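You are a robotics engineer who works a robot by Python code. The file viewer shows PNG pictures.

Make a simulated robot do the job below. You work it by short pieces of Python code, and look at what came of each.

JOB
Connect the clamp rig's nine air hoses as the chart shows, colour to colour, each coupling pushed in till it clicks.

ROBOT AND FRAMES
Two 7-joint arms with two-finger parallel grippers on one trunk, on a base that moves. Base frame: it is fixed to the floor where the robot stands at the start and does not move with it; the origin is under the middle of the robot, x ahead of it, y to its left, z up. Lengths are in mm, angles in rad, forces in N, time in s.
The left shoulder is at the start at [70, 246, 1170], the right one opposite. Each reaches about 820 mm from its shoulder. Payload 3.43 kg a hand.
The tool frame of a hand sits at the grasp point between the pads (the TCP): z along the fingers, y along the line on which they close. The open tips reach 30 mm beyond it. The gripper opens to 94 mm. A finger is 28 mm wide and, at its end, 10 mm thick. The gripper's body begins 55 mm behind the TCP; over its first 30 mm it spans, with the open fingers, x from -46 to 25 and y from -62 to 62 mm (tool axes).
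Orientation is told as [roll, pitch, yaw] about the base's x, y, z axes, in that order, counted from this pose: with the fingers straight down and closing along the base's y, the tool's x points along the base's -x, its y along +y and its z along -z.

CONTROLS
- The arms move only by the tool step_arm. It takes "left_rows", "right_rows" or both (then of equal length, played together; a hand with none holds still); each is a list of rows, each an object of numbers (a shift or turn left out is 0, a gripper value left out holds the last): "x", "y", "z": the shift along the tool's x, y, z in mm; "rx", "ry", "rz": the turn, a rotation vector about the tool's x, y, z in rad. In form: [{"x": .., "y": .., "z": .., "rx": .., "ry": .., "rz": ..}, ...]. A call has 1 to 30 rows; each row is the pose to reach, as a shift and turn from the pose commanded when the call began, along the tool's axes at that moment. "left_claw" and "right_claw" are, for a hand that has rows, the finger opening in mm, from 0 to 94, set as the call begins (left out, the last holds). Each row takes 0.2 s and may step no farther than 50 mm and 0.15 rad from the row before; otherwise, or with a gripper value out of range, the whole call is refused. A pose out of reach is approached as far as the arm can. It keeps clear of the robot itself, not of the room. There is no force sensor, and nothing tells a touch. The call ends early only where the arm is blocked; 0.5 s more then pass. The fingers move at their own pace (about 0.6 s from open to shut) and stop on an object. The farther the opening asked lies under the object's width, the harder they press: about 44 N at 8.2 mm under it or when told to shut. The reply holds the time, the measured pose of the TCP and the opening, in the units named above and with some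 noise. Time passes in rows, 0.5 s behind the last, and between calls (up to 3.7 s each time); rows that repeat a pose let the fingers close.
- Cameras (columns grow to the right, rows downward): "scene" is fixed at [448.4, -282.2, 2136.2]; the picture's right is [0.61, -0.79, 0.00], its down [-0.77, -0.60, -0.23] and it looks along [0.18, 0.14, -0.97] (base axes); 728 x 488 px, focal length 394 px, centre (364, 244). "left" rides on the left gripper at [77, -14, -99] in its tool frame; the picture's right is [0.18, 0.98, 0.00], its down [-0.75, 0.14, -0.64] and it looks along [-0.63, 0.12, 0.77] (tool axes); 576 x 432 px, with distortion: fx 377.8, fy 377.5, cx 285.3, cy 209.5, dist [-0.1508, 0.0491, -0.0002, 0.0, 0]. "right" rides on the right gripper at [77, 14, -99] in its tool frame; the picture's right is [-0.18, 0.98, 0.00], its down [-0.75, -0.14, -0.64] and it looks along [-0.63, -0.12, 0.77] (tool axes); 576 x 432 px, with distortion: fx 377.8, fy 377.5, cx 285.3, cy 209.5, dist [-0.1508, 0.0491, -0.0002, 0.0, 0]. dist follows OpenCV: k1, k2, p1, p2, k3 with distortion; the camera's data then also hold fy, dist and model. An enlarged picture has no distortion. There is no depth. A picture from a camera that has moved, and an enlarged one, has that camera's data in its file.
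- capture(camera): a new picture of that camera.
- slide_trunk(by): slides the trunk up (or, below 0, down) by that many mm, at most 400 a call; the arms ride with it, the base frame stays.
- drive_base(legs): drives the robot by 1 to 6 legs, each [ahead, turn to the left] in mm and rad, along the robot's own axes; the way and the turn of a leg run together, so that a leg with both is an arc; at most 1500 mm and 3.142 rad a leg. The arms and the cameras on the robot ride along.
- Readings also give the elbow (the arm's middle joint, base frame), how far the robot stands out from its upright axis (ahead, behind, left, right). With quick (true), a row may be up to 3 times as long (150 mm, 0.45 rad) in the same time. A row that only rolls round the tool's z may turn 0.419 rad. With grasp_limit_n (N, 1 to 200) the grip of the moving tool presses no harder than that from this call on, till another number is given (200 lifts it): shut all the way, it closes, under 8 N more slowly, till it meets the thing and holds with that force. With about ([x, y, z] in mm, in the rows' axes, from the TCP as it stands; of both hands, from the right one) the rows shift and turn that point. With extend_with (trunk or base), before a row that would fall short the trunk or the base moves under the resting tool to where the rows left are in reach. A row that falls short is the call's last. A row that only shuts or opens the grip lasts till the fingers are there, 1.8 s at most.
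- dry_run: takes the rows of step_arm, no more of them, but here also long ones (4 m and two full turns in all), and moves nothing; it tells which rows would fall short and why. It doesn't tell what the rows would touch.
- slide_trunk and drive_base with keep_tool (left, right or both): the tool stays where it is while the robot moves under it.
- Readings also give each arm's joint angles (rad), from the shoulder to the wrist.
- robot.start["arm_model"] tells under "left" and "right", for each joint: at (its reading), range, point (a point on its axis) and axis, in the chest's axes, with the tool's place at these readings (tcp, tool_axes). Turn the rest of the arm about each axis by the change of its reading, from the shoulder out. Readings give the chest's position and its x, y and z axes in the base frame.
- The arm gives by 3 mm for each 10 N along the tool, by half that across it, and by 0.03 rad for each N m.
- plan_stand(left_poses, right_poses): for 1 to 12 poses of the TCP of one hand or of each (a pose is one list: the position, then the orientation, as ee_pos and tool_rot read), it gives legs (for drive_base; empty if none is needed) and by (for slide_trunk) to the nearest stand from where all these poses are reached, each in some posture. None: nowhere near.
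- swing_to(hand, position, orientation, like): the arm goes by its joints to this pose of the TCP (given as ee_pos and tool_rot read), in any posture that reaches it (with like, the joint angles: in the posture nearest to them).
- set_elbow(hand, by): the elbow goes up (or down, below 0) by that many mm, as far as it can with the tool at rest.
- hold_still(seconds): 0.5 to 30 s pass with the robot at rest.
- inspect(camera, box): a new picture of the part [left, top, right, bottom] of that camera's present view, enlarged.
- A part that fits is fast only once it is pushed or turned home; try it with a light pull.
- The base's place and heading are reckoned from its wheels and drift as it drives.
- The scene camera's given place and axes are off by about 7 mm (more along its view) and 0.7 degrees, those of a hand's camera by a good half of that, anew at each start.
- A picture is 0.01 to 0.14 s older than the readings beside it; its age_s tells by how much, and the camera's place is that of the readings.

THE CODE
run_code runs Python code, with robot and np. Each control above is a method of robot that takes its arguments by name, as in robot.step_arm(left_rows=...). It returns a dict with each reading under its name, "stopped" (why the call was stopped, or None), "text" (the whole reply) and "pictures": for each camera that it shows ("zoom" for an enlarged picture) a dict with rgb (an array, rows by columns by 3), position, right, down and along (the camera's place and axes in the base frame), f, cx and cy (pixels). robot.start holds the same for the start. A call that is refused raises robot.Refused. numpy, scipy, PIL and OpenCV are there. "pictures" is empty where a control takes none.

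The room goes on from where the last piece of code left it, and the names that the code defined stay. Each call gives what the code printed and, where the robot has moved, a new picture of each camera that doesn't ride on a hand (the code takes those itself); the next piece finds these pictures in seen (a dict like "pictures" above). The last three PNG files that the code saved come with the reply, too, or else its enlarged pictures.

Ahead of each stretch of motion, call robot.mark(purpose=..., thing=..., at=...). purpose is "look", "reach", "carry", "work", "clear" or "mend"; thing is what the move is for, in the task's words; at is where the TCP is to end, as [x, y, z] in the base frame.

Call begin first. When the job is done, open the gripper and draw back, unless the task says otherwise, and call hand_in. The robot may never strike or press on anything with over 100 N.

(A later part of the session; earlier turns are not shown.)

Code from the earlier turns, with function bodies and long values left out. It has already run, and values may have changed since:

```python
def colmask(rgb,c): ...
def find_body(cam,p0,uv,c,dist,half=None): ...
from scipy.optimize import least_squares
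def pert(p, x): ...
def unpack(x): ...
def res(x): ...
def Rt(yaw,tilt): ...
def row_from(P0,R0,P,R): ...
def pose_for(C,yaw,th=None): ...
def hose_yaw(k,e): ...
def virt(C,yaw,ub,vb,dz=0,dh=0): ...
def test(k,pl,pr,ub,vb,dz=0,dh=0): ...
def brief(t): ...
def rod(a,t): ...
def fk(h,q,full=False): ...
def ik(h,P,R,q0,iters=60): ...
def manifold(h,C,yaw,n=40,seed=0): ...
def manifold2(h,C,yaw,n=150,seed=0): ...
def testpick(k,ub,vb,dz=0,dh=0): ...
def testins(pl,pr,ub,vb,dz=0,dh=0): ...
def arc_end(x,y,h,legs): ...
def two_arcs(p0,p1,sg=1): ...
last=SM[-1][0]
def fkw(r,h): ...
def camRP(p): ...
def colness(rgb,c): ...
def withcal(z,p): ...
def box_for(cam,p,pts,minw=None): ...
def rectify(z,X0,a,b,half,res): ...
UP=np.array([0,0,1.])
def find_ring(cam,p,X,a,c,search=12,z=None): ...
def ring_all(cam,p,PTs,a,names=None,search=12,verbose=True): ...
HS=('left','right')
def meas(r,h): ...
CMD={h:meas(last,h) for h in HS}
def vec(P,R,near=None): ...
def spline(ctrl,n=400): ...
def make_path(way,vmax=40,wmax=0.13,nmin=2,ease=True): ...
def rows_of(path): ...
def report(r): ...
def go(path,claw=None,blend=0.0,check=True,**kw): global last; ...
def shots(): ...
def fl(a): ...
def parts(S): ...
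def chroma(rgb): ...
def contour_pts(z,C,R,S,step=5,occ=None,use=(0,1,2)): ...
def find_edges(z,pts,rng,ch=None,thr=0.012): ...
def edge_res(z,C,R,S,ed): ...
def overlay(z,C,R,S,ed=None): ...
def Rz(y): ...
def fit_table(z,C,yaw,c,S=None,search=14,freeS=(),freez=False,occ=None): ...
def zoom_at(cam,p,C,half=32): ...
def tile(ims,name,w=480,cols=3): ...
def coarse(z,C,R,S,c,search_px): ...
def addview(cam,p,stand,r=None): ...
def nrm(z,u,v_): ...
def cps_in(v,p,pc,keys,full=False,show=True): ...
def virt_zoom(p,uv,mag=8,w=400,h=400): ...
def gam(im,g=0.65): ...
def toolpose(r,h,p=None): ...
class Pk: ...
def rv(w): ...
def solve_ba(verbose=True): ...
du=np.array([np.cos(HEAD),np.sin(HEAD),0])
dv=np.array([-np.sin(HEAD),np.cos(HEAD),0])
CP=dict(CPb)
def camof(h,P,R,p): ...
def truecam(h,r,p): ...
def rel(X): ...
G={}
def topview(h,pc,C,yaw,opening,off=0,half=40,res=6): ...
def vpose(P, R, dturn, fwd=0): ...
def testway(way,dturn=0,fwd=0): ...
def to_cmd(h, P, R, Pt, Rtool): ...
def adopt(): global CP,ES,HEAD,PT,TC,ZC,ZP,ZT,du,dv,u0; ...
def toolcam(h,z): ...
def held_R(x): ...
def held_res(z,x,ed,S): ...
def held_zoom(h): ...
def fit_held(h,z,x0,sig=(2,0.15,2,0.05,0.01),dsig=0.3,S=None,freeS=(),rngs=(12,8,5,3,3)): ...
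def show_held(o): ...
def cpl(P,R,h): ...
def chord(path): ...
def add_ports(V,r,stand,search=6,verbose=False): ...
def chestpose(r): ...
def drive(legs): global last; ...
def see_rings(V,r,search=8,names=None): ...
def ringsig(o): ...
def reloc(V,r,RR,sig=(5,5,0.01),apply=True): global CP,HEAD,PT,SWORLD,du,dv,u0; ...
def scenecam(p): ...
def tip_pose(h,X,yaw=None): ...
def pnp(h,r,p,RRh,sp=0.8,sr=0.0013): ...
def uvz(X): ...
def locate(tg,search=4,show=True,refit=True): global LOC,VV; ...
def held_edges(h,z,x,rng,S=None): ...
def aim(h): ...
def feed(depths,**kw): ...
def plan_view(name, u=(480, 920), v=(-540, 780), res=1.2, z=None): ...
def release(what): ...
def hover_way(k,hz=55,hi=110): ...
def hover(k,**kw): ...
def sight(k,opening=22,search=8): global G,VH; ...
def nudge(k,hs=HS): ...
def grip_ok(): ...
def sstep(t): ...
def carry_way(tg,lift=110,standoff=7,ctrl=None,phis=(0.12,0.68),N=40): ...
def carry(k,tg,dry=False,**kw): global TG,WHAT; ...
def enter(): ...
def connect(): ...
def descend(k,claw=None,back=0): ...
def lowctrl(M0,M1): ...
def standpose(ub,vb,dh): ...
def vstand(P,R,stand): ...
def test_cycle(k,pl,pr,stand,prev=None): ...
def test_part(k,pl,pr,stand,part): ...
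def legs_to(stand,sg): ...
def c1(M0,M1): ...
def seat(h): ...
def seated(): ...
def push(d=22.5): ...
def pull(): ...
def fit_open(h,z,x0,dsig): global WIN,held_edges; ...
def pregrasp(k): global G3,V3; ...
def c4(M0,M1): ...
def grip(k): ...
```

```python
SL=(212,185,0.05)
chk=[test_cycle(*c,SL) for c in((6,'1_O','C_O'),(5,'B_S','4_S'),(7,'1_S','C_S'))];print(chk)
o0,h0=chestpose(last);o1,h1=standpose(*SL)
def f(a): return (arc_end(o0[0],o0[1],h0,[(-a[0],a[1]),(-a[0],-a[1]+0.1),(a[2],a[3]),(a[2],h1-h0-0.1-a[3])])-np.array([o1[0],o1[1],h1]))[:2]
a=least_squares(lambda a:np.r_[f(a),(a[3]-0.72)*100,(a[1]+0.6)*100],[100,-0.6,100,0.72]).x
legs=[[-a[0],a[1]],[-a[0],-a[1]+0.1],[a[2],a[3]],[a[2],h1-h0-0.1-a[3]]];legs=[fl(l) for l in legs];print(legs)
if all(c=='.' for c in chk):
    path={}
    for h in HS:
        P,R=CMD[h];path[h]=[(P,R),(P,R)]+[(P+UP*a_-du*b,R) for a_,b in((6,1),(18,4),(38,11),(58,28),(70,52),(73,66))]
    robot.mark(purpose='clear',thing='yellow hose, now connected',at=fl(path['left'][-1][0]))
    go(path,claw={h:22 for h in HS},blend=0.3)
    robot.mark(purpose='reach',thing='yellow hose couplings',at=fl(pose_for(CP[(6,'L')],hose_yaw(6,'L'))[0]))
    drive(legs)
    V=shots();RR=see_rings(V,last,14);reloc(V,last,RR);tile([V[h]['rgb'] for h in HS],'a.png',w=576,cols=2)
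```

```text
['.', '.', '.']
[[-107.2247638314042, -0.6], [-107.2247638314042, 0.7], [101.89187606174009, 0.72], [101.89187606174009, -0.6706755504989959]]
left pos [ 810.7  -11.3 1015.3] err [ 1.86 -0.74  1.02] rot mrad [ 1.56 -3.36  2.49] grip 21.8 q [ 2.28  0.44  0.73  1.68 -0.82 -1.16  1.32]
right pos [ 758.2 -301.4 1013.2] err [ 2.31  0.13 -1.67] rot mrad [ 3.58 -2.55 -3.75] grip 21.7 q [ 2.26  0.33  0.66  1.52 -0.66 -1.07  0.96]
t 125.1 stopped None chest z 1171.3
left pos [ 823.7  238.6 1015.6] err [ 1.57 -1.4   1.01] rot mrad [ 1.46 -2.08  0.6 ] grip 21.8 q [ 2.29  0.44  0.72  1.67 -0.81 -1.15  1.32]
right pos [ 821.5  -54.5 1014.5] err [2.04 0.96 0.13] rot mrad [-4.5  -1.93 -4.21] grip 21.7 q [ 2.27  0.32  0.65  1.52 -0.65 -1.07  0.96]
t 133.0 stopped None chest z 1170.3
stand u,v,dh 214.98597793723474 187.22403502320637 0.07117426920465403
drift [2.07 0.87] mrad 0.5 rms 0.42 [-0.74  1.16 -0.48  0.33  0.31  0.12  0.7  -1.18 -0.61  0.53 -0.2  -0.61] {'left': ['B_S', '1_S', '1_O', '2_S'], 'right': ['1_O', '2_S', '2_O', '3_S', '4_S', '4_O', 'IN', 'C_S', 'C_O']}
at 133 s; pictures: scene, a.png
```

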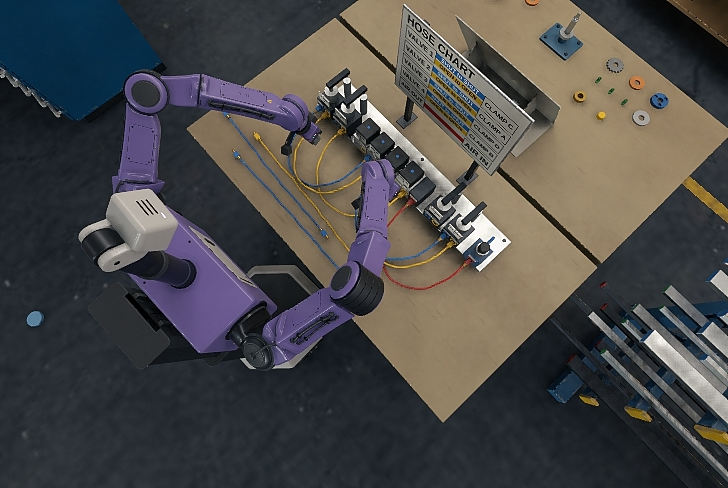

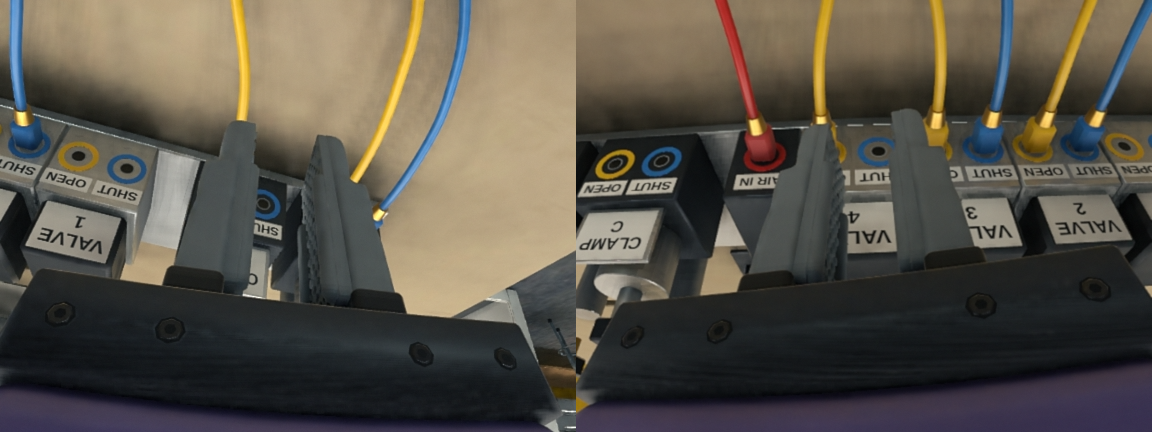

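```python
hover(6,hz=48,hi=100)
sight(6)
```

```text
left pos [746.4 429.3 961.3] err [ 1.71 -1.8   0.79] rot mrad [-0.72 -0.24  2.23] grip 21.8 q [ 2.58  0.48  0.13  1.97 -0.76 -0.98  2.34]
right pos [623.4 -97.5 959.6] err [ 4.06 -0.11 -0.91] rot mrad [-2.33 -3.46 -4.39] grip 21.7 q [ 2.7  -0.1   0.23  2.16 -0.18 -0.75  2.46]
t 136.8 stopped None chest z 1170.0
left C [658.37 566.52 886.32] moved [-0.14 -0.8   0.  ] dyaw -0.000 mad 0.47 130 | free dz -0.29 mad 0.42
right C [625.94  -1.16 886.32] moved [-0.17 -1.03  0.  ] dyaw 0.002 mad 0.73 139 | free dz -1.07 mad 0.34
at 137 s; pictures: scene, a.png
```

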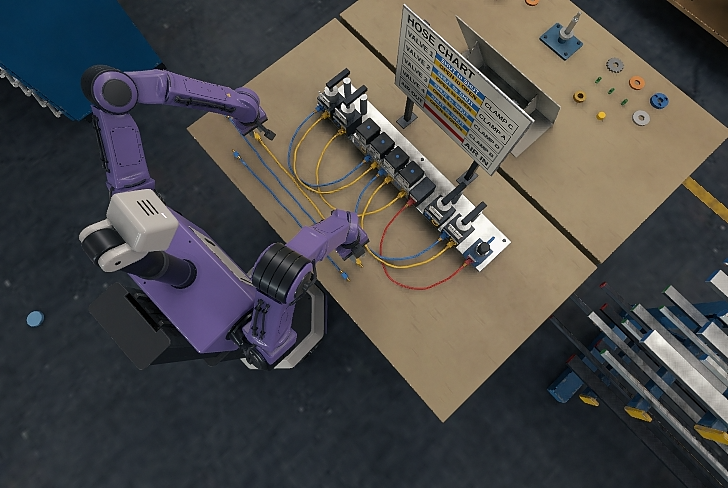

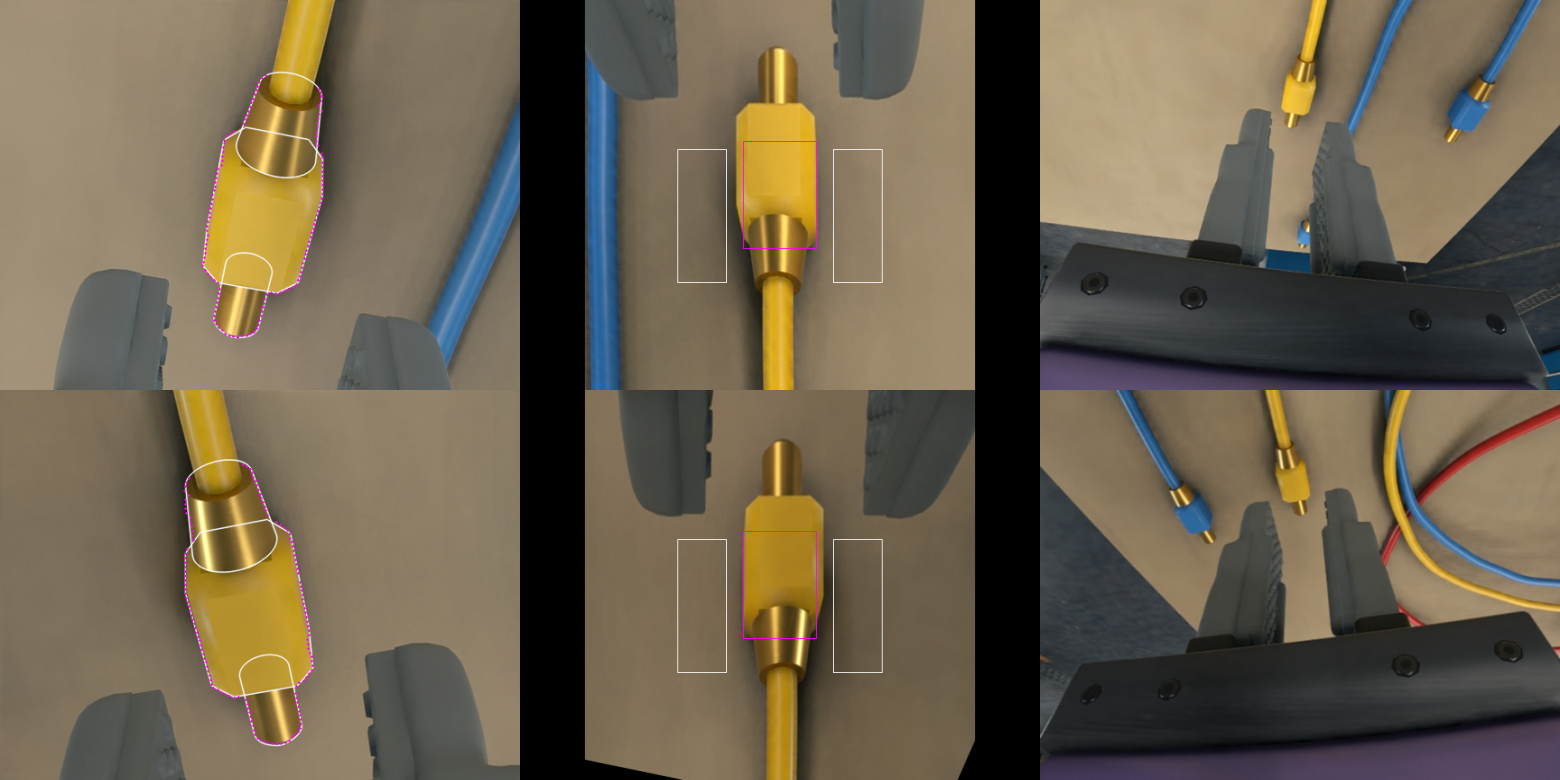

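```python
G['left']['C']=G['left']['C']-dv*0.7
descend(6);print(grip_ok())
if grip_ok(): grip(6);carry(6,{'left':'1_O','right':'C_O'},dry=True,phis=(0.05,0.68))
```

```text
left pos [743.  430.1 913.1] err [-0.57 -0.59  1.43] rot mrad [ 0.01 -0.51  2.85] grip 21.7 q [ 2.45  0.46  0.13  1.95 -0.87 -0.87  2.39]
right pos [617.1 -97.2 912.5] err [ 0.93  1.07 -0.2 ] rot mrad [-3.77 -3.86 -6.28] grip 21.7 q [ 2.57 -0.15  0.21  2.16 -0.26 -0.6   2.48]
t 138.3 stopped None chest z 1169.6
left plane [-6.65 -0.13 29.06] size [-6.6  -0.13 28.99] yaw -0.000 {0: (57, 0.4, 0.9), 1: (30, 0.0, 0.3), 2: (31, -1.2, 1.4), 3: (22, -0.4, 0.6)} | tip over table 2.0, front corner at 7.4, side -0.1
right plane [-6.91  1.72 28.7 ] size [-6.96  1.72 28.79] yaw 0.002 {0: (56, 0.4, 1.0), 1: (34, -0.1, 0.2), 2: (31, -0.4, 0.9), 3: (22, 0.1, 0.4)} | tip over table 1.7, front corner at 7.2, side 1.7
True
left pos [743.2 429.9 913.1] err [-0.37 -0.79  1.43] rot mrad [-0.25 -0.73  3.02] grip 13.7 q [ 2.45  0.46  0.13  1.95 -0.87 -0.87  2.39]
right pos [616.8 -97.2 912.5] err [ 0.63  1.07 -0.2 ] rot mrad [-3.8  -3.56  1.67] grip 13.8 q [ 2.57 -0.15  0.21  2.16 -0.26 -0.6   2.48]
t 139.0 stopped None chest z 1169.5
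left held [-6.5   0.   28.39] [-0.01  0.07] moved [0.17 0.   0.2 ] tip [-30.08   0.03  33.84] {0: (5, 0.9, 0.9), 1: (17, 0.1, 0.4), 2: (42, 0.8, 1.2), 3: (22, 0.1, 0.6)}
right held [-7.01 -0.   27.96] [-0.08 -0.08] moved [ 0.34 -0.    0.36] tip [-30.58  -0.03  33.44] {0: (4, 0.5, 0.5), 1: (18, 0.1, 0.1), 2: (42, 0.2, 0.9), 3: (21, -0.5, 1.2)}
19 chord [526. 525. 523. 519. 513. 505. 495. 483. 468. 452. 435. 416. 395. 373. 351. 347. 347. 347. 347.]
left
[[ 658.  660.  667.  675.  684.  693.  702.  712.  722.  732.  742.  752.  763.  774.  790.  814.  836.  852.  860.]
 [ 566.  562.  550.  536.  520.  502.  481.  459.  436.  411.  386.  361.  335.  310.  285.  274.  271.  271.  271.]
 [ 900.  928.  959.  975.  985.  992.  996.  999. 1001. 1001. 1000.  999.  996.  992.  985.  963.  934.  920.  917.]]
right
[[ 623.  626.  636.  647.  658.  670.  682.  695.  708.  720.  733.  746.  759.  772.  789.  814.  836.  852.  860.]
 [  -2.   -5.  -14.  -24.  -32.  -41.  -48.  -55.  -61.  -66.  -69.  -71.  -71.  -69.  -67.  -74.  -76.  -77.  -77.]
 [ 901.  930.  960.  977.  987.  993.  997. 1000. 1001. 1001. 1001.  999.  996.  993.  985.  963.  934.  920.  917.]]
every row is in reach
at 139 s; pictures: scene, a.png, b.png
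```

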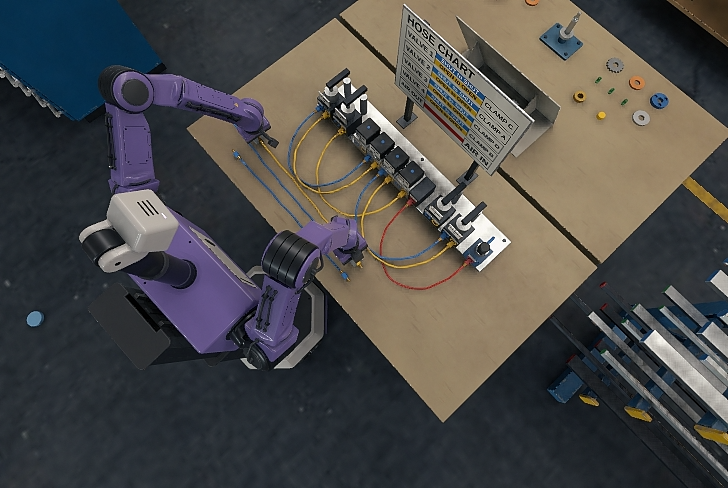

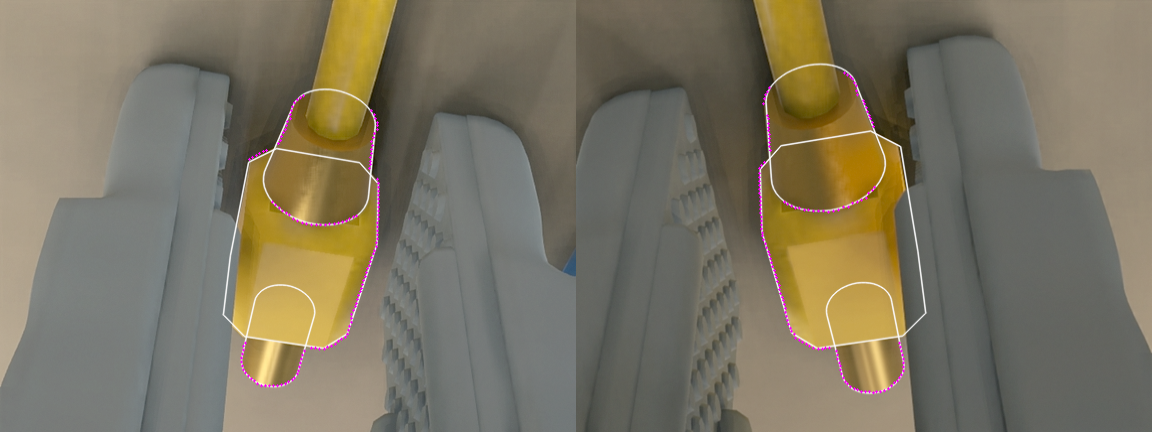

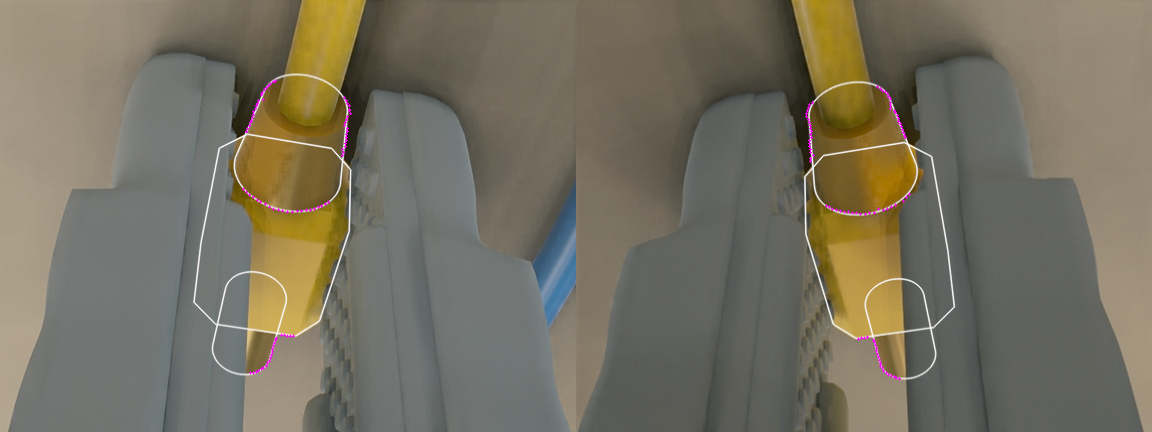

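```python
carry(6,{'left':'1_O','right':'C_O'},phis=(0.05,0.68))
```

```text
19 chord [526. 525. 523. 519. 513. 505. 495. 483. 468. 452. 435. 416. 395. 373. 351. 347. 347. 347. 347.]
left pos [883.4 118.6 944.2] err [1.57 0.29 1.34] rot mrad [-0.21 -4.61  5.35] grip 13.7 q [ 1.89  0.07  0.86  1.1  -0.78 -1.17  1.11]
right pos [ 820.8 -224.2  942.1] err [ 0.11 -0.67 -0.27] rot mrad [-7.24 -0.62  0.41] grip 13.8 q [ 2.19  0.55  0.44  1.47 -0.74 -0.92  0.78]
t 143.5 stopped None chest z 1169.7
left 1_O tip-port u,v,z [-5.97  1.38  1.57] axis mrad [9.79 9.74] slip [ 0.06  0.07 -0.01] pitch 0.33 | tool-cmd [0.86 1.04 1.29] | y [-0.06  0.45 -0.48 -0.06  0.05 -1.06] sd [0.06 0.1  0.07] res 0.33 {'B_S': 240, 'B_O': 150, '1_O': 68, '2_S': 96, '2_O': 140, '3_S': 148}
right C_O tip-port u,v,z [-5.85 -0.3   0.88] axis mrad [-6.16 14.11] slip [ 0.09 -0.08  0.02] pitch 0.83 | tool-cmd [1.03 0.07 0.46] | y [ 0.85  0.49  0.76  0.11 -0.11 -0.72] sd [0.07 0.07 0.08] res 0.32 {'IN': 149, 'C_S': 156, 'C_O': 55, 'D_S': 45, 'D_O': 147, 'OUT': 131}
at 143 s; pictures: scene, a.png
```

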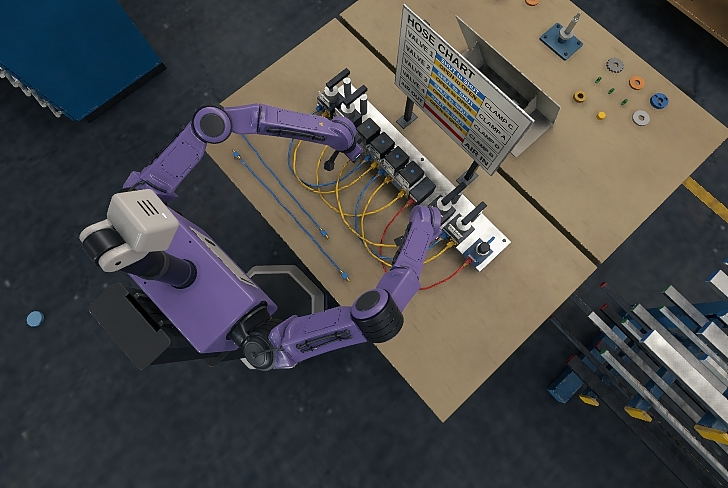

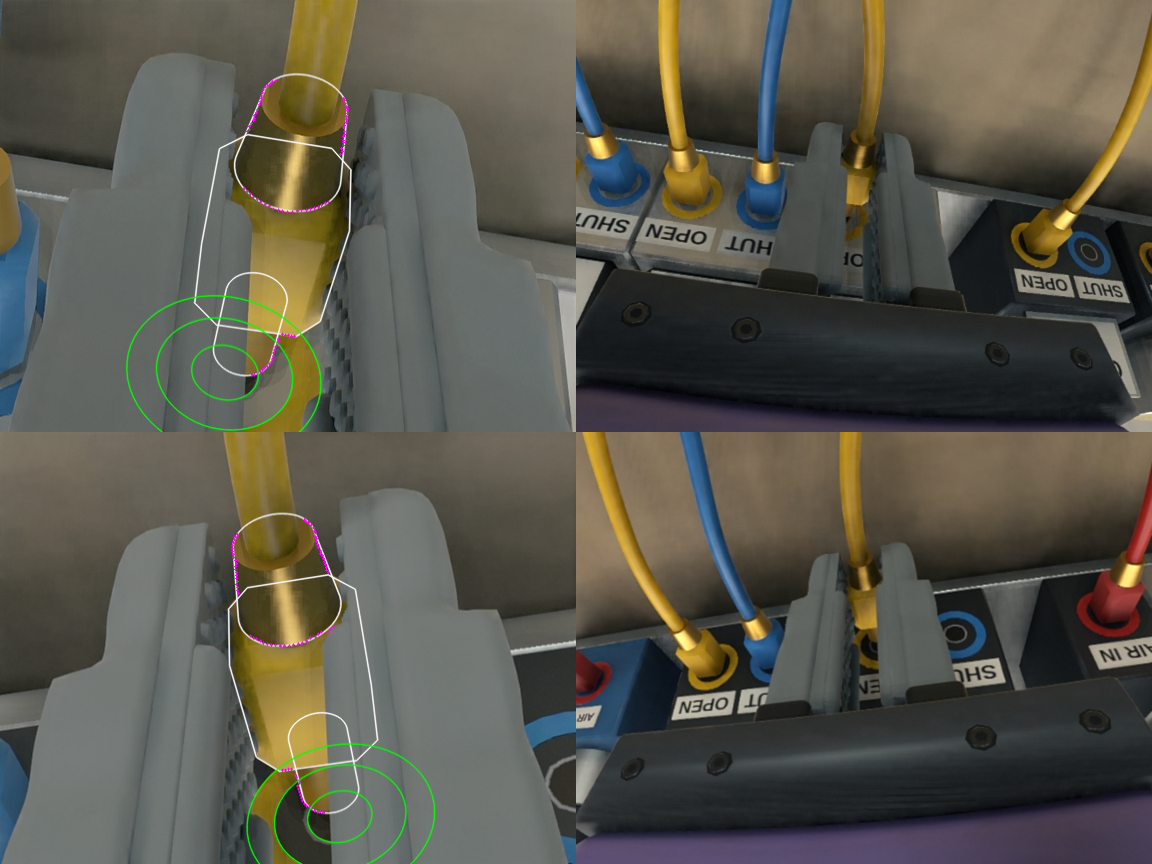

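```python
for h in HS: LOC[h]['e'][2]-=0.2
connect()
plan_view('b.png');
```

```text
left pos [893.6 114.  942.9] err [-0.76 -0.68  1.41] rot mrad [ 2.49 -0.14  7.87] grip 13.7 q [ 1.85  0.04  0.87  1.   -0.75 -1.2   1.07]
right pos [ 833.  -226.5  942.2] err [-0.4  -1.02  0.51] rot mrad [-6.85  3.17 -2.11] grip 13.8 q [ 2.14  0.55  0.48  1.39 -0.73 -0.96  0.77]
t 145.0 stopped None chest z 1170.7
left 1_O tip-port u,v,z [ 4.66 -0.28 -0.04] axis mrad [ 8.43 -0.57] slip [0. 0. 0.] pitch 0.00 | tool-cmd [-1.29  0.77  1.35] | y [ 0.05  1.49 -0.28 -0.46  0.11 -0.48] sd [0.06 0.1  0.06] res 0.38 {'B_S': 240, 'B_O': 153, '2_S': 91, '2_O': 141, '3_S': 150}
right C_O tip-port u,v,z [ 6.07  0.14 -0.29] axis mrad [-4.36 -3.43] slip [0. 0. 0.] pitch 0.00 | tool-cmd [0.27 0.12 0.46] | y [ 0.68  0.92 -0.04  0.02 -0.02 -0.22] sd [0.07 0.08 0.07] res 0.15 {'IN': 150, 'C_S': 164, 'D_S': 74, 'D_O': 149}
entered True
left pos [901.6 112.4 943.1] err [-8.02  0.43  1.61] rot mrad [7.04 7.05 5.18] grip 13.7 q [ 1.8  -0.    0.88  0.87 -0.72 -1.26  1.02]
right pos [ 842.1 -228.5  942.6] err [-6.56 -0.31  0.91] rot mrad [-3.48 14.82  0.29] grip 13.8 q [ 2.09  0.53  0.51  1.31 -0.69 -1.    0.73]
t 146.2 stopped None chest z 1170.7
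left 1_O tip-port u,v,z [13.43 -0.22 -0.09] axis mrad [ 5.38 -9.56] slip [0. 0. 0.] pitch 0.00 | tool-cmd [-7.79  0.87  1.62] | y [ 0.52  1.38 -0.51  0.09 -0.01 -1.35] sd [0.06 0.09 0.06] res 0.35 {'B_S': 240, 'B_O': 154, '1_S': 96, '2_S': 94, '2_O': 143, '3_S': 151}
right C_O tip-port u,v,z [13.48  0.09 -0.34] axis mrad [ -2.24 -15.22] slip [0. 0. 0.] pitch 0.00 | tool-cmd [-7.51 -0.05  0.85] | y [-0.82  1.51 -0.04  0.63 -0.06 -0.95] sd [0.07 0.08 0.06] res 0.24 {'IN': 146, 'C_S': 172, 'D_S': 106, 'D_O': 151}
seat {'left': 13.33, 'right': 13.11}
clicked True
left pos [900.4 115.4 941.7] err [2.59 1.33 0.21] rot mrad [ -0.31 -13.22   7.97] grip 13.7 q [ 1.84  0.03  0.86  0.97 -0.75 -1.19  1.05]
right pos [ 839.9 -227.7  941.1] err [ 3.05 -1.6  -0.59] rot mrad [-2.99 -3.57 -1.81] grip 13.8 q [ 2.13  0.54  0.49  1.37 -0.72 -0.96  0.75]
t 147.2 stopped None chest z 1171.2
left 1_O tip-port u,v,z [13.35 -0.17  0.02] axis mrad [ 6.75 11.95] slip [0. 0. 0.] pitch 0.00 | tool-cmd [3.57 0.97 0.94] | y [ 1.22 -1.1   0.59 -0.14 -0.06 -1.65] sd [0.06 0.09 0.06] res 0.33 {'B_S': 240, 'B_O': 153, '1_S': 94, '2_S': 95, '2_O': 142, '3_S': 149}
right C_O tip-port u,v,z [13.37  0.06 -0.22] axis mrad [-5.29  2.8 ] slip [0. 0. 0.] pitch 0.00 | tool-cmd [ 3.91 -0.04  0.3 ] | y [ 0.73  0.65  0.81 -0.03 -0.05 -0.85] sd [0.07 0.08 0.06] res 0.32 {'IN': 150, 'C_S': 174, 'D_S': 108, 'D_O': 149}
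seat {'left': 13.37, 'right': 13.12}
holds True
at 147 s; pictures: scene, a.png, b.png
```

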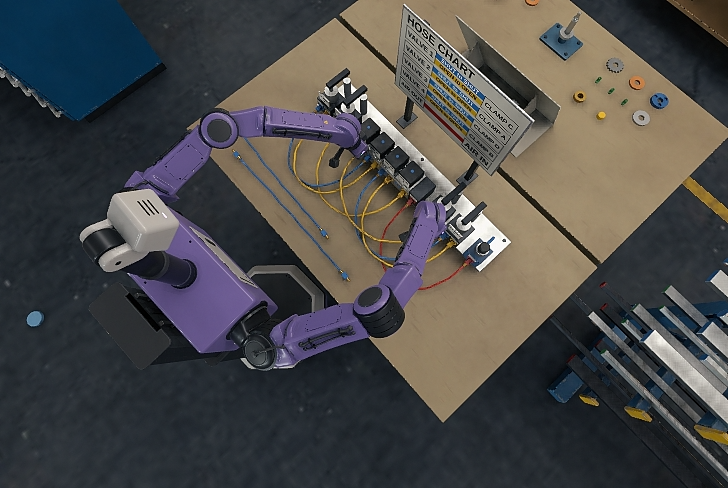

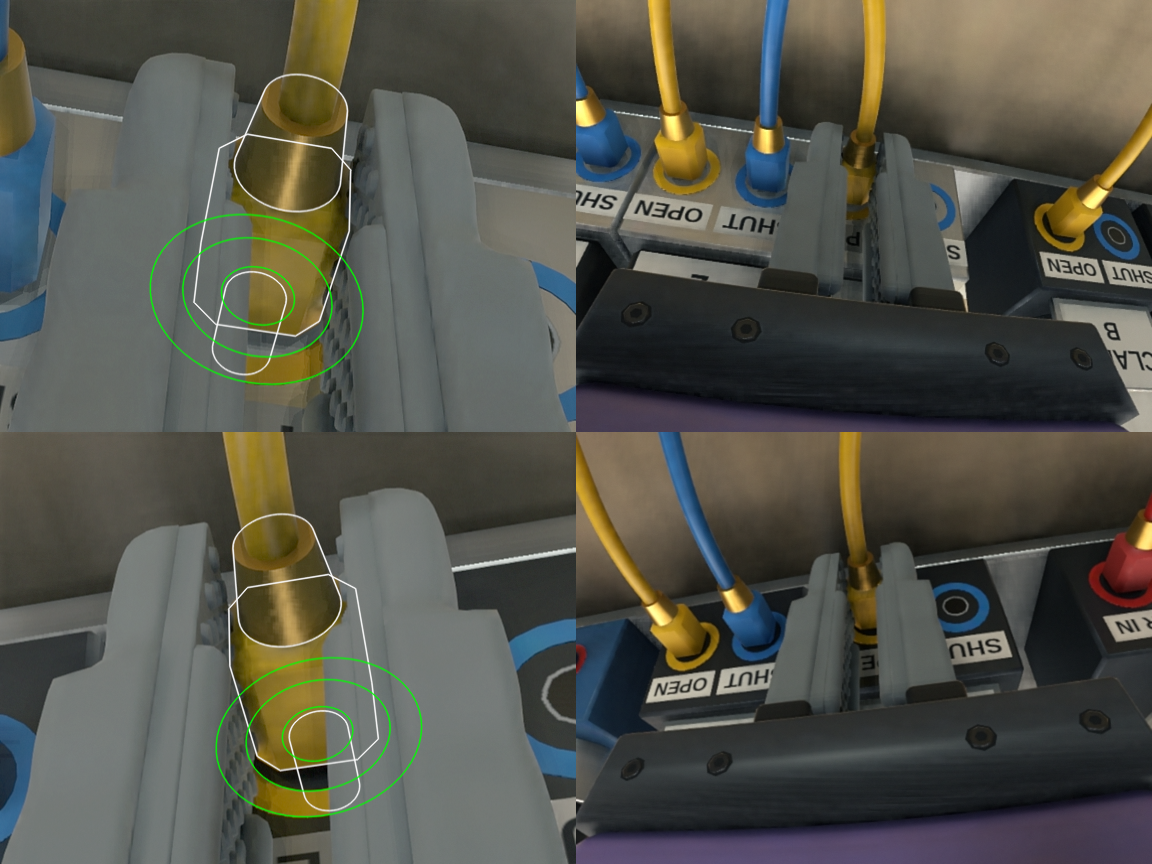

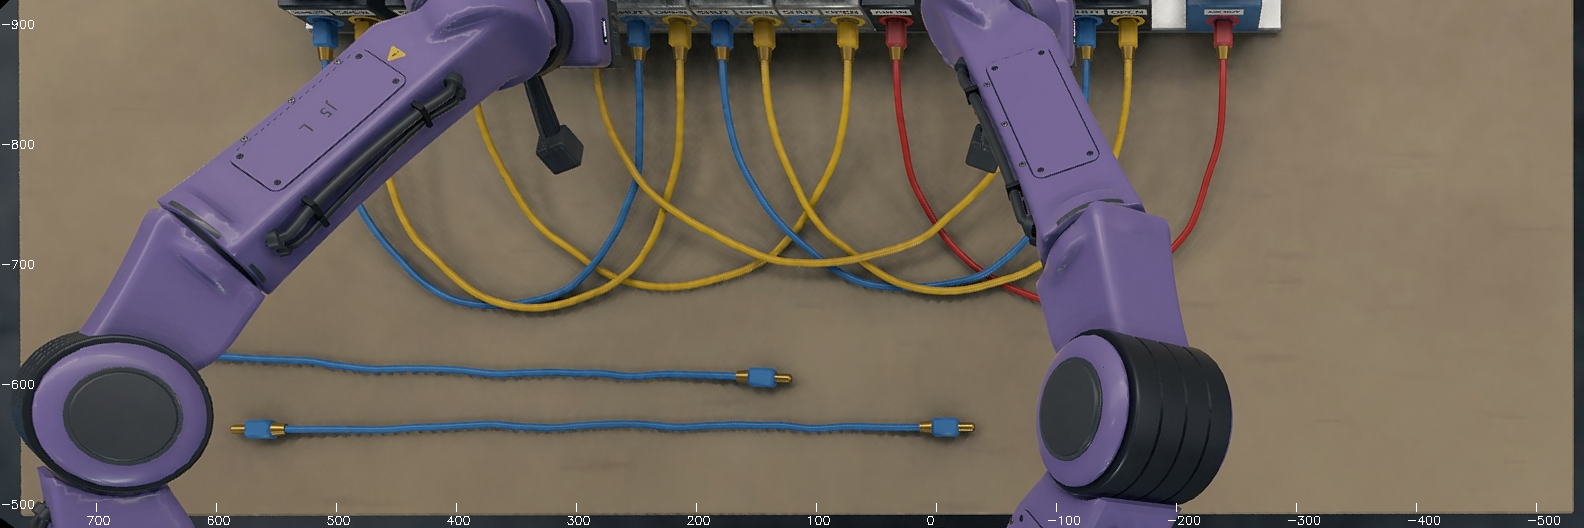

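```python
release('yellow hose, now connected')
hover(5,hz=48,hi=90)
sight(5)
```

```text
left pos [881.1 117.1 993.2] err [ 1.02 -0.12 -0.29] rot mrad [-1.08  0.1   6.  ] grip 21.8 q [ 1.97  0.09  0.9   1.11 -0.71 -1.27  1.12]
right pos [ 822.1 -223.2  993.2] err [ 2.98 -0.25 -0.49] rot mrad [-4.15 -5.53 -4.56] grip 21.6 q [ 2.29  0.57  0.45  1.48 -0.68 -1.03  0.79]
t 149.3 stopped None chest z 1171.3
left pos [743.7 580.3 961.8] err [ 0.29 -3.05  1.29] rot mrad [ 2.82 -0.05 -2.51] grip 21.8 q [ 2.75  0.83 -0.12  1.85 -0.92 -1.1   2.08]
right pos [625.2  49.1 959.4] err [ 0.98  0.02 -1.11] rot mrad [-5.28  2.85  0.2 ] grip 21.6 q [ 2.61 -0.24  0.59  1.95 -0.13 -0.96  2.86]
t 153.3 stopped None chest z 1170.5
left C [630.56 712.08 886.32] moved [ 0.12 -4.93  0.  ] dyaw -0.000 mad 0.69 131 | free dz -1.13 mad 0.54
right C [605.19 142.49 886.32] moved [-0.27 -2.43  0.  ] dyaw 0.001 mad 0.94 136 | free dz -0.01 mad 0.90
at 153 s; pictures: scene, a.png
```

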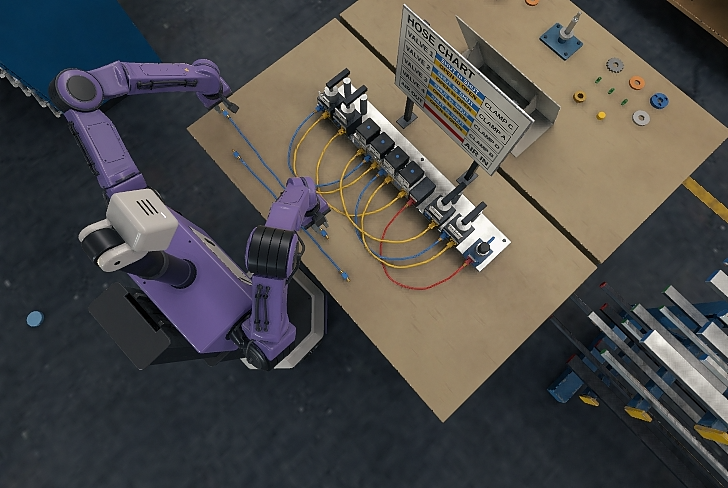

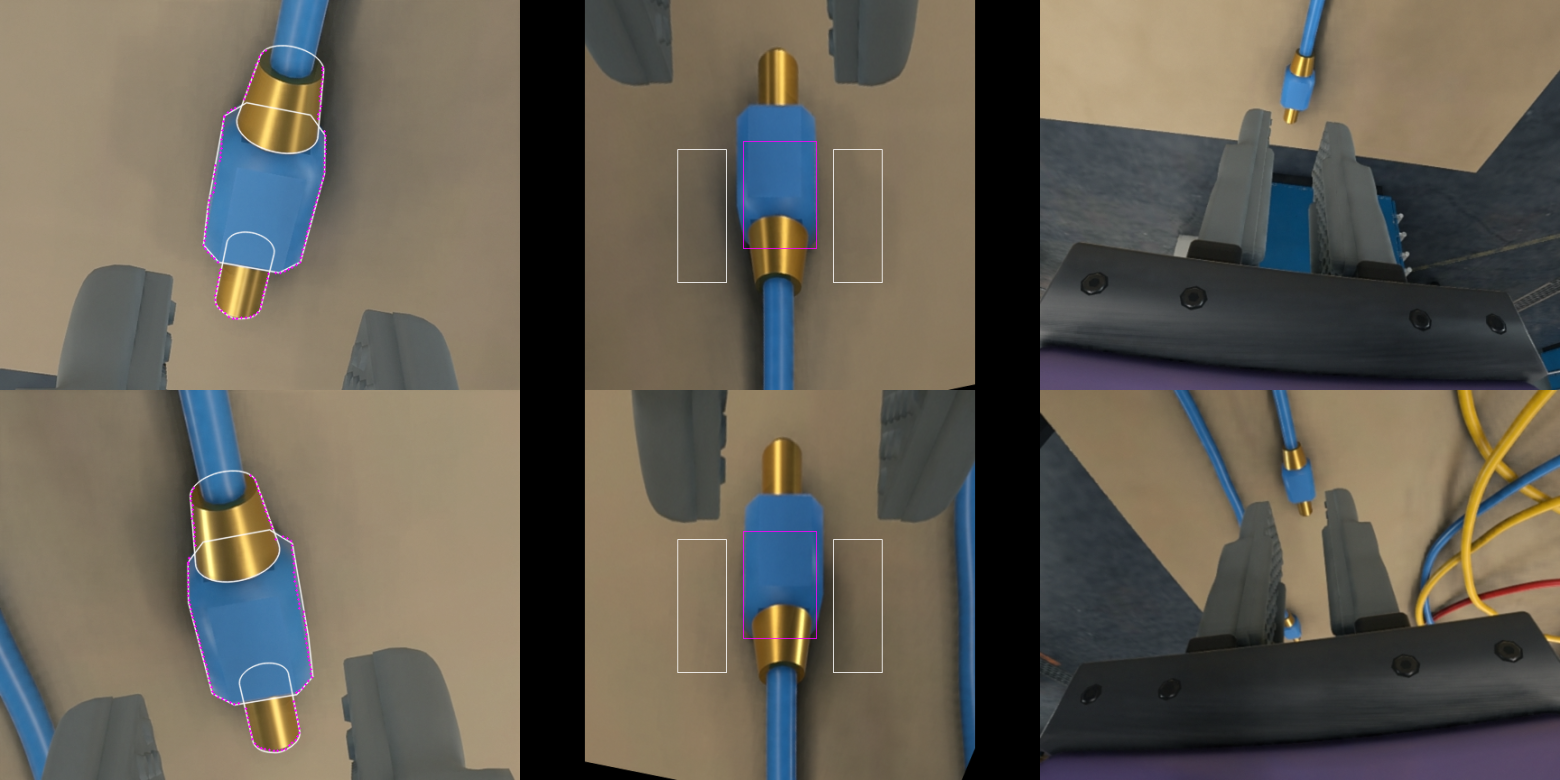

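```python
G['left']['C']=G['left']['C']-dv*0.7
descend(5);print(grip_ok())
if grip_ok(): grip(5);carry(5,{'left':'B_S','right':'4_S'},dry=True,phis=(0.05,0.64))
```

```text
left pos [742.9 580.2 912.5] err [0.57 0.15 1.38] rot mrad [ 6.05 -0.9  -1.92] grip 21.8 q [ 2.6   0.85 -0.09  1.83 -1.02 -0.98  2.12]
right pos [622.1  46.7 913.8] err [-0.49  0.27  0.46] rot mrad [-1.23 -2.5  -1.22] grip 21.6 q [ 2.5  -0.28  0.55  1.95 -0.25 -0.83  2.9 ]
t 154.8 stopped None chest z 1170.2
left plane [-4.88 -0.03 28.51] size [-5.26  0.06 29.05] yaw 0.002 {0: (55, 0.1, 0.7), 1: (30, -0.0, 0.4), 2: (32, -0.5, 0.9), 3: (22, 0.0, 0.2)} | tip over table 2.1, front corner at 9.0, side 0.0
right plane [-3.79  1.13 29.03] size [-4.94  0.88 30.87] yaw -0.003 {0: (55, 0.0, 0.6), 1: (35, -0.2, 0.4), 2: (34, 0.5, 0.9), 3: (22, 0.1, 0.1)} | tip over table 3.3, front corner at 9.6, side 1.0
True
left pos [742.7 580.  912.6] err [ 0.37 -0.05  1.48] rot mrad [ 7.12 -1.17 -1.94] grip 13.9 q [ 2.6   0.84 -0.09  1.83 -1.03 -0.98  2.12]
right pos [622.3  46.7 913.6] err [-0.29  0.27  0.26] rot mrad [-1.25 -2.94 -0.16] grip 13.6 q [ 2.5  -0.28  0.55  1.95 -0.25 -0.83  2.9 ]
t 155.7 stopped None chest z 1170.1
left held [-4.64  0.08 28.25] [-0.33 -0.02] moved [-0.05  0.08 -0.03] tip [-28.19   0.07  33.83] {0: (5, -0.4, 0.4), 1: (18, 0.3, 0.5), 2: (42, 0.3, 0.8), 3: (22, 0.4, 0.5)}
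right held [-4.18  0.01 29.09] [ 0.29 -0.26] moved [0.2  0.01 0.21] tip [-27.79  -0.1   34.42] {0: (5, 0.3, 0.3), 1: (20, 1.0, 1.0), 2: (44, -0.2, 1.0), 3: (22, -0.3, 0.3)}
19 chord [529. 528. 525. 520. 513. 502. 489. 473. 455. 434. 411. 386. 359. 331. 306. 305. 305. 305. 305.]
left
[[ 630.  633.  641.  651.  660.  671.  681.  692.  704.  715.  727.  739.  752.  766.  787.  813.  835.  852.  860.]
 [ 711.  707.  696.  683.  668.  651.  631.  609.  585.  559.  532.  505.  476.  447.  418.  409.  406.  406.  406.]
 [ 899.  928.  958.  973.  983.  990.  995.  998. 1000. 1001. 1001. 1000.  998.  994.  986.  963.  934.  920.  917.]]
right
[[ 605.  608.  618.  630.  642.  654.  667.  680.  694.  707.  721.  735.  750.  765.  787.  813.  835.  852.  860.]
 [ 144.  142.  134.  126.  120.  115.  111.  107.  105.  104.  104.  105.  108.  111.  112.  103.  101.  101.  101.]
 [ 900.  929.  959.  974.  984.  991.  996.  999. 1001. 1001. 1001. 1000.  998.  994.  985.  963.  934.  920.  917.]]
every row is in reach
at 156 s; pictures: scene, a.png, b.png
```

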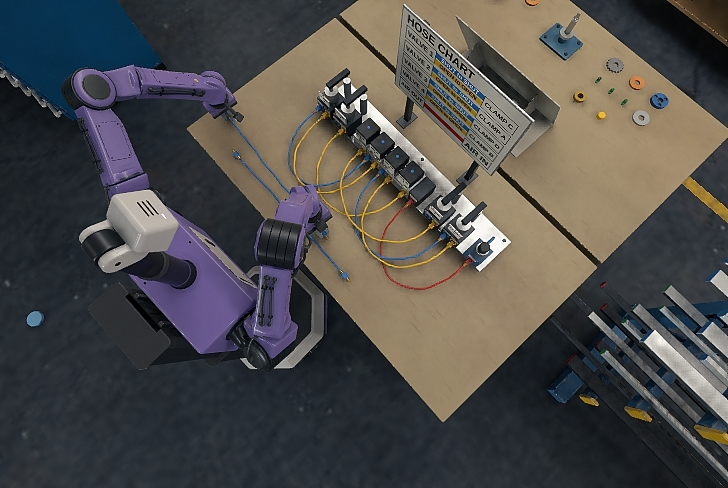

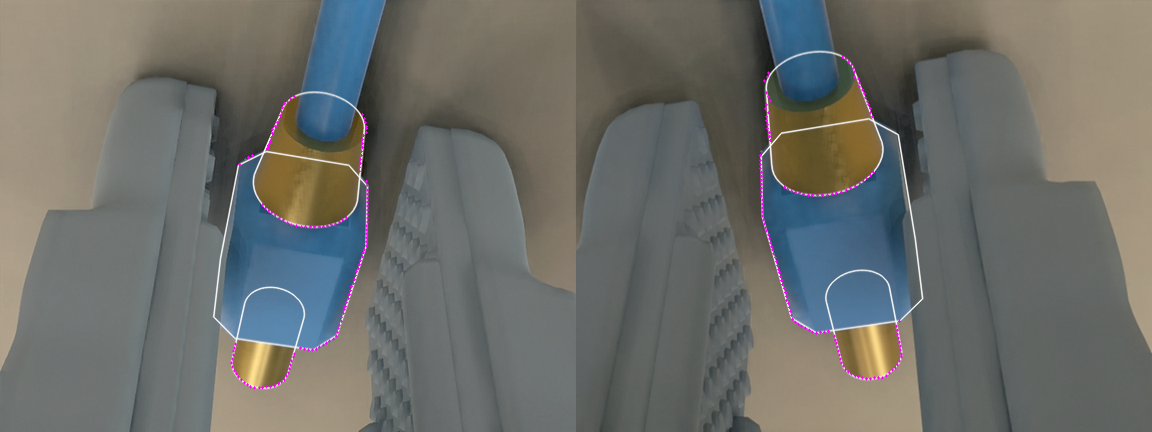

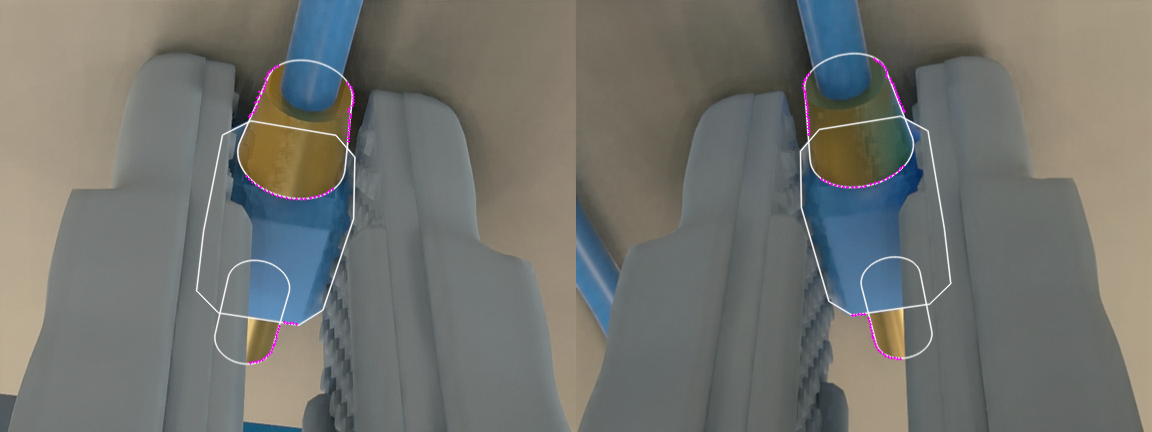

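```python
carry(5,{'left':'B_S','right':'4_S'},phis=(0.05,0.64))
```

```text
19 chord [529. 528. 525. 520. 513. 502. 489. 473. 455. 434. 411. 386. 359. 331. 306. 305. 305. 305. 305.]
left pos [908.3 253.3 942.4] err [ 0.97  2.09 -0.89] rot mrad [ 4.79 -3.96  2.45] grip 13.9 q [ 1.96  0.36  0.77  1.25 -0.81 -1.09  0.89]
right pos [852.9 -47.7 944.1] err [-1.26  1.85  0.13] rot mrad [-2.35 -0.32 -1.72] grip 13.6 q [ 1.99  0.29  0.78  1.33 -0.86 -1.1   1.2 ]
t 160.1 stopped None chest z 1172.6
left B_S tip-port u,v,z [-5.77  2.54  0.14] axis mrad [9.97 0.07] slip [ 0.07  0.01 -0.05] pitch 0.19 | tool-cmd [1.1  2.13 0.02] | y [ 0.43 -0.2   0.69 -0.19 -0.03 -0.84] sd [0.08 0.11 0.08] res 0.53 {'A_S': 121, 'A_O': 46, 'B_S': 81, 'B_O': 96, '1_S': 240}
right 4_S tip-port u,v,z [-8.65  0.9   0.62] axis mrad [-8.07 17.77] slip [ 0.13 -0.06 -0.03] pitch 0.72 | tool-cmd [-1.77  1.13  0.34] | y [-0.32 -0.29  0.3   0.38 -0.08 -0.73] sd [0.08 0.08 0.07] res 0.16 {'2_O': 147, '3_S': 140, '3_O': 71, 'IN': 149, 'C_S': 240}
at 160 s; pictures: scene, a.png
```

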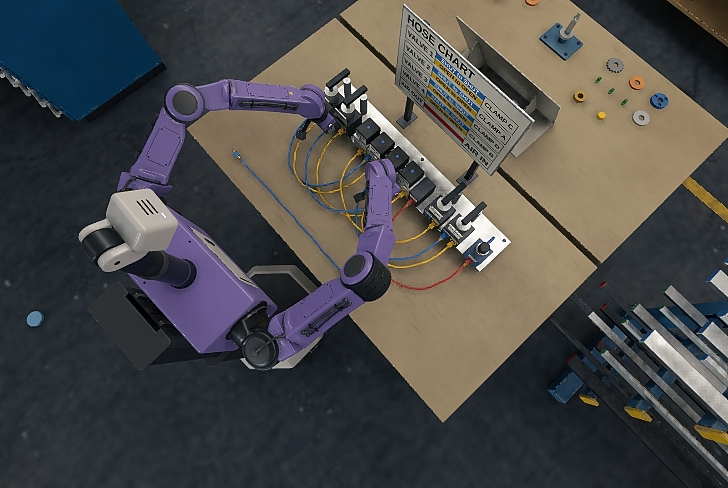

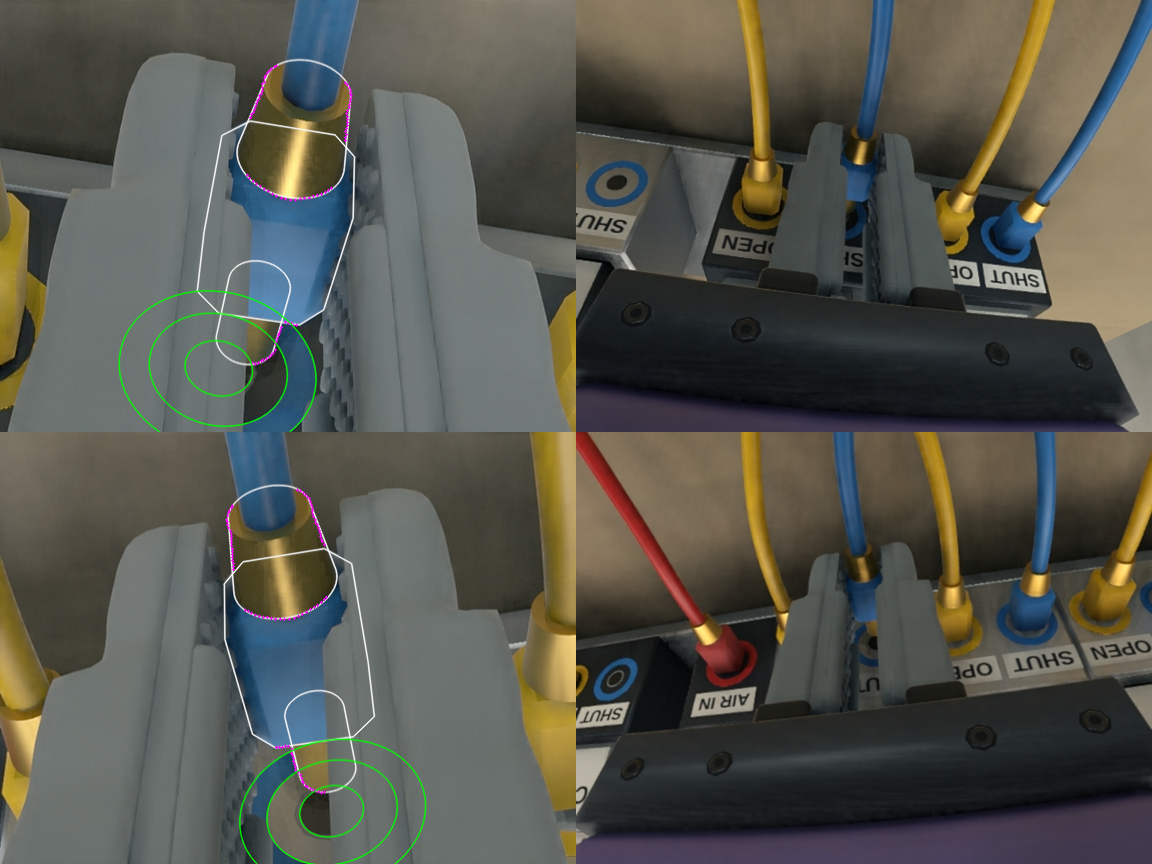

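```python
connect()
```

```text
left pos [918.2 247.9 942.3] err [-1.25  1.43 -0.84] rot mrad [5.74 1.05 5.89] grip 13.9 q [ 1.92  0.33  0.78  1.17 -0.78 -1.12  0.87]
right pos [866.9 -52.  943.6] err [-2.51  1.17  0.25] rot mrad [-3.13  3.14 -0.96] grip 13.6 q [ 1.95  0.27  0.79  1.24 -0.82 -1.13  1.15]
t 161.7 stopped None chest z 1173.7
left B_S tip-port u,v,z [ 4.43 -0.4   0.22] axis mrad [ 4.08 -7.73] slip [0. 0. 0.] pitch 0.00 | tool-cmd [-1.28  1.83  0.44] | y [ 0.91  0.21  0.63  0.18 -0.1  -0.72] sd [0.07 0.11 0.07] res 0.37 {'A_S': 119, 'A_O': 91, 'B_O': 89, '1_S': 240}
right 4_S tip-port u,v,z [ 6.28  0.09 -0.2 ] axis mrad [-7.26  2.23] slip [0. 0. 0.] pitch 0.00 | tool-cmd [-2.29  1.15  0.52] | y [ 0.23  0.69  0.4   0.66 -0.14 -1.27] sd [0.07 0.07 0.06] res 0.22 {'2_O': 150, '3_S': 137, '3_O': 85, 'IN': 150, 'C_S': 240}
entered True
left pos [927.  245.7 944. ] err [-7.71  1.94  0.86] rot mrad [8.21 8.   2.39] grip 13.9 q [ 1.88  0.29  0.8   1.06 -0.74 -1.16  0.83]
right pos [875.3 -55.  943.4] err [-9.37  0.88  0.05] rot mrad [ 0.44 17.13  2.22] grip 13.6 q [ 1.91  0.24  0.81  1.15 -0.78 -1.17  1.1 ]
t 162.9 stopped None chest z 1172.9
left B_S tip-port u,v,z [13.13 -0.25  0.15] axis mrad [  2.37 -15.33] slip [0. 0. 0.] pitch 0.00 | tool-cmd [-7.88  2.01  0.63] | y [ 0.74  1.22 -0.56 -0.17  0.03 -0.3 ] sd [0.07 0.09 0.06] res 0.30 {'A_S': 118, 'A_O': 145, 'B_O': 96, '1_S': 240}
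right 4_S tip-port u,v,z [13.4   0.03 -0.23] axis mrad [ -4.01 -11.52] slip [0. 0. 0.] pitch 0.00 | tool-cmd [-10.28   0.99   0.96] | y [-0.23  1.58  1.18  0.57 -0.12 -1.28] sd [0.07 0.07 0.06] res 0.21 {'2_O': 151, '3_S': 141, '3_O': 92, 'IN': 151, 'C_S': 164}
seat {'left': 13.3, 'right': 13.15}
clicked True
left pos [926.7 245.7 943.6] err [ 3.8  -0.16  0.46] rot mrad [ 5.82 -5.62  7.92] grip 13.9 q [ 1.92  0.31  0.78  1.13 -0.77 -1.12  0.85]
right pos [874.9 -54.9 943. ] err [ 2.04 -1.12 -0.35] rot mrad [-2.15  1.23 -1.58] grip 13.6 q [ 1.94  0.26  0.79  1.21 -0.81 -1.13  1.13]
t 163.7 stopped None chest z 1172.4
left B_S tip-port u,v,z [13.14 -0.24  0.22] axis mrad [ 6.37 -0.58] slip [0. 0. 0.] pitch 0.00 | tool-cmd [3.74 1.88 0.18] | y [ 0.92  1.35 -0.54  0.22 -0.05 -0.61] sd [0.07 0.09 0.06] res 0.31 {'A_S': 125, 'A_O': 146, 'B_O': 97, '1_S': 240}
right 4_S tip-port u,v,z [13.31 -0.01 -0.12] axis mrad [-7.71  3.69] slip [0. 0. 0.] pitch 0.00 | tool-cmd [1.21 1.05 0.54] | y [-0.5   1.82  0.8   0.48 -0.08 -1.33] sd [0.07 0.07 0.06] res 0.28 {'2_O': 150, '3_S': 141, '3_O': 90, 'IN': 151, 'C_S': 168}
seat {'left': 13.38, 'right': 13.18}
holds True
at 164 s; pictures: scene, a.png
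```

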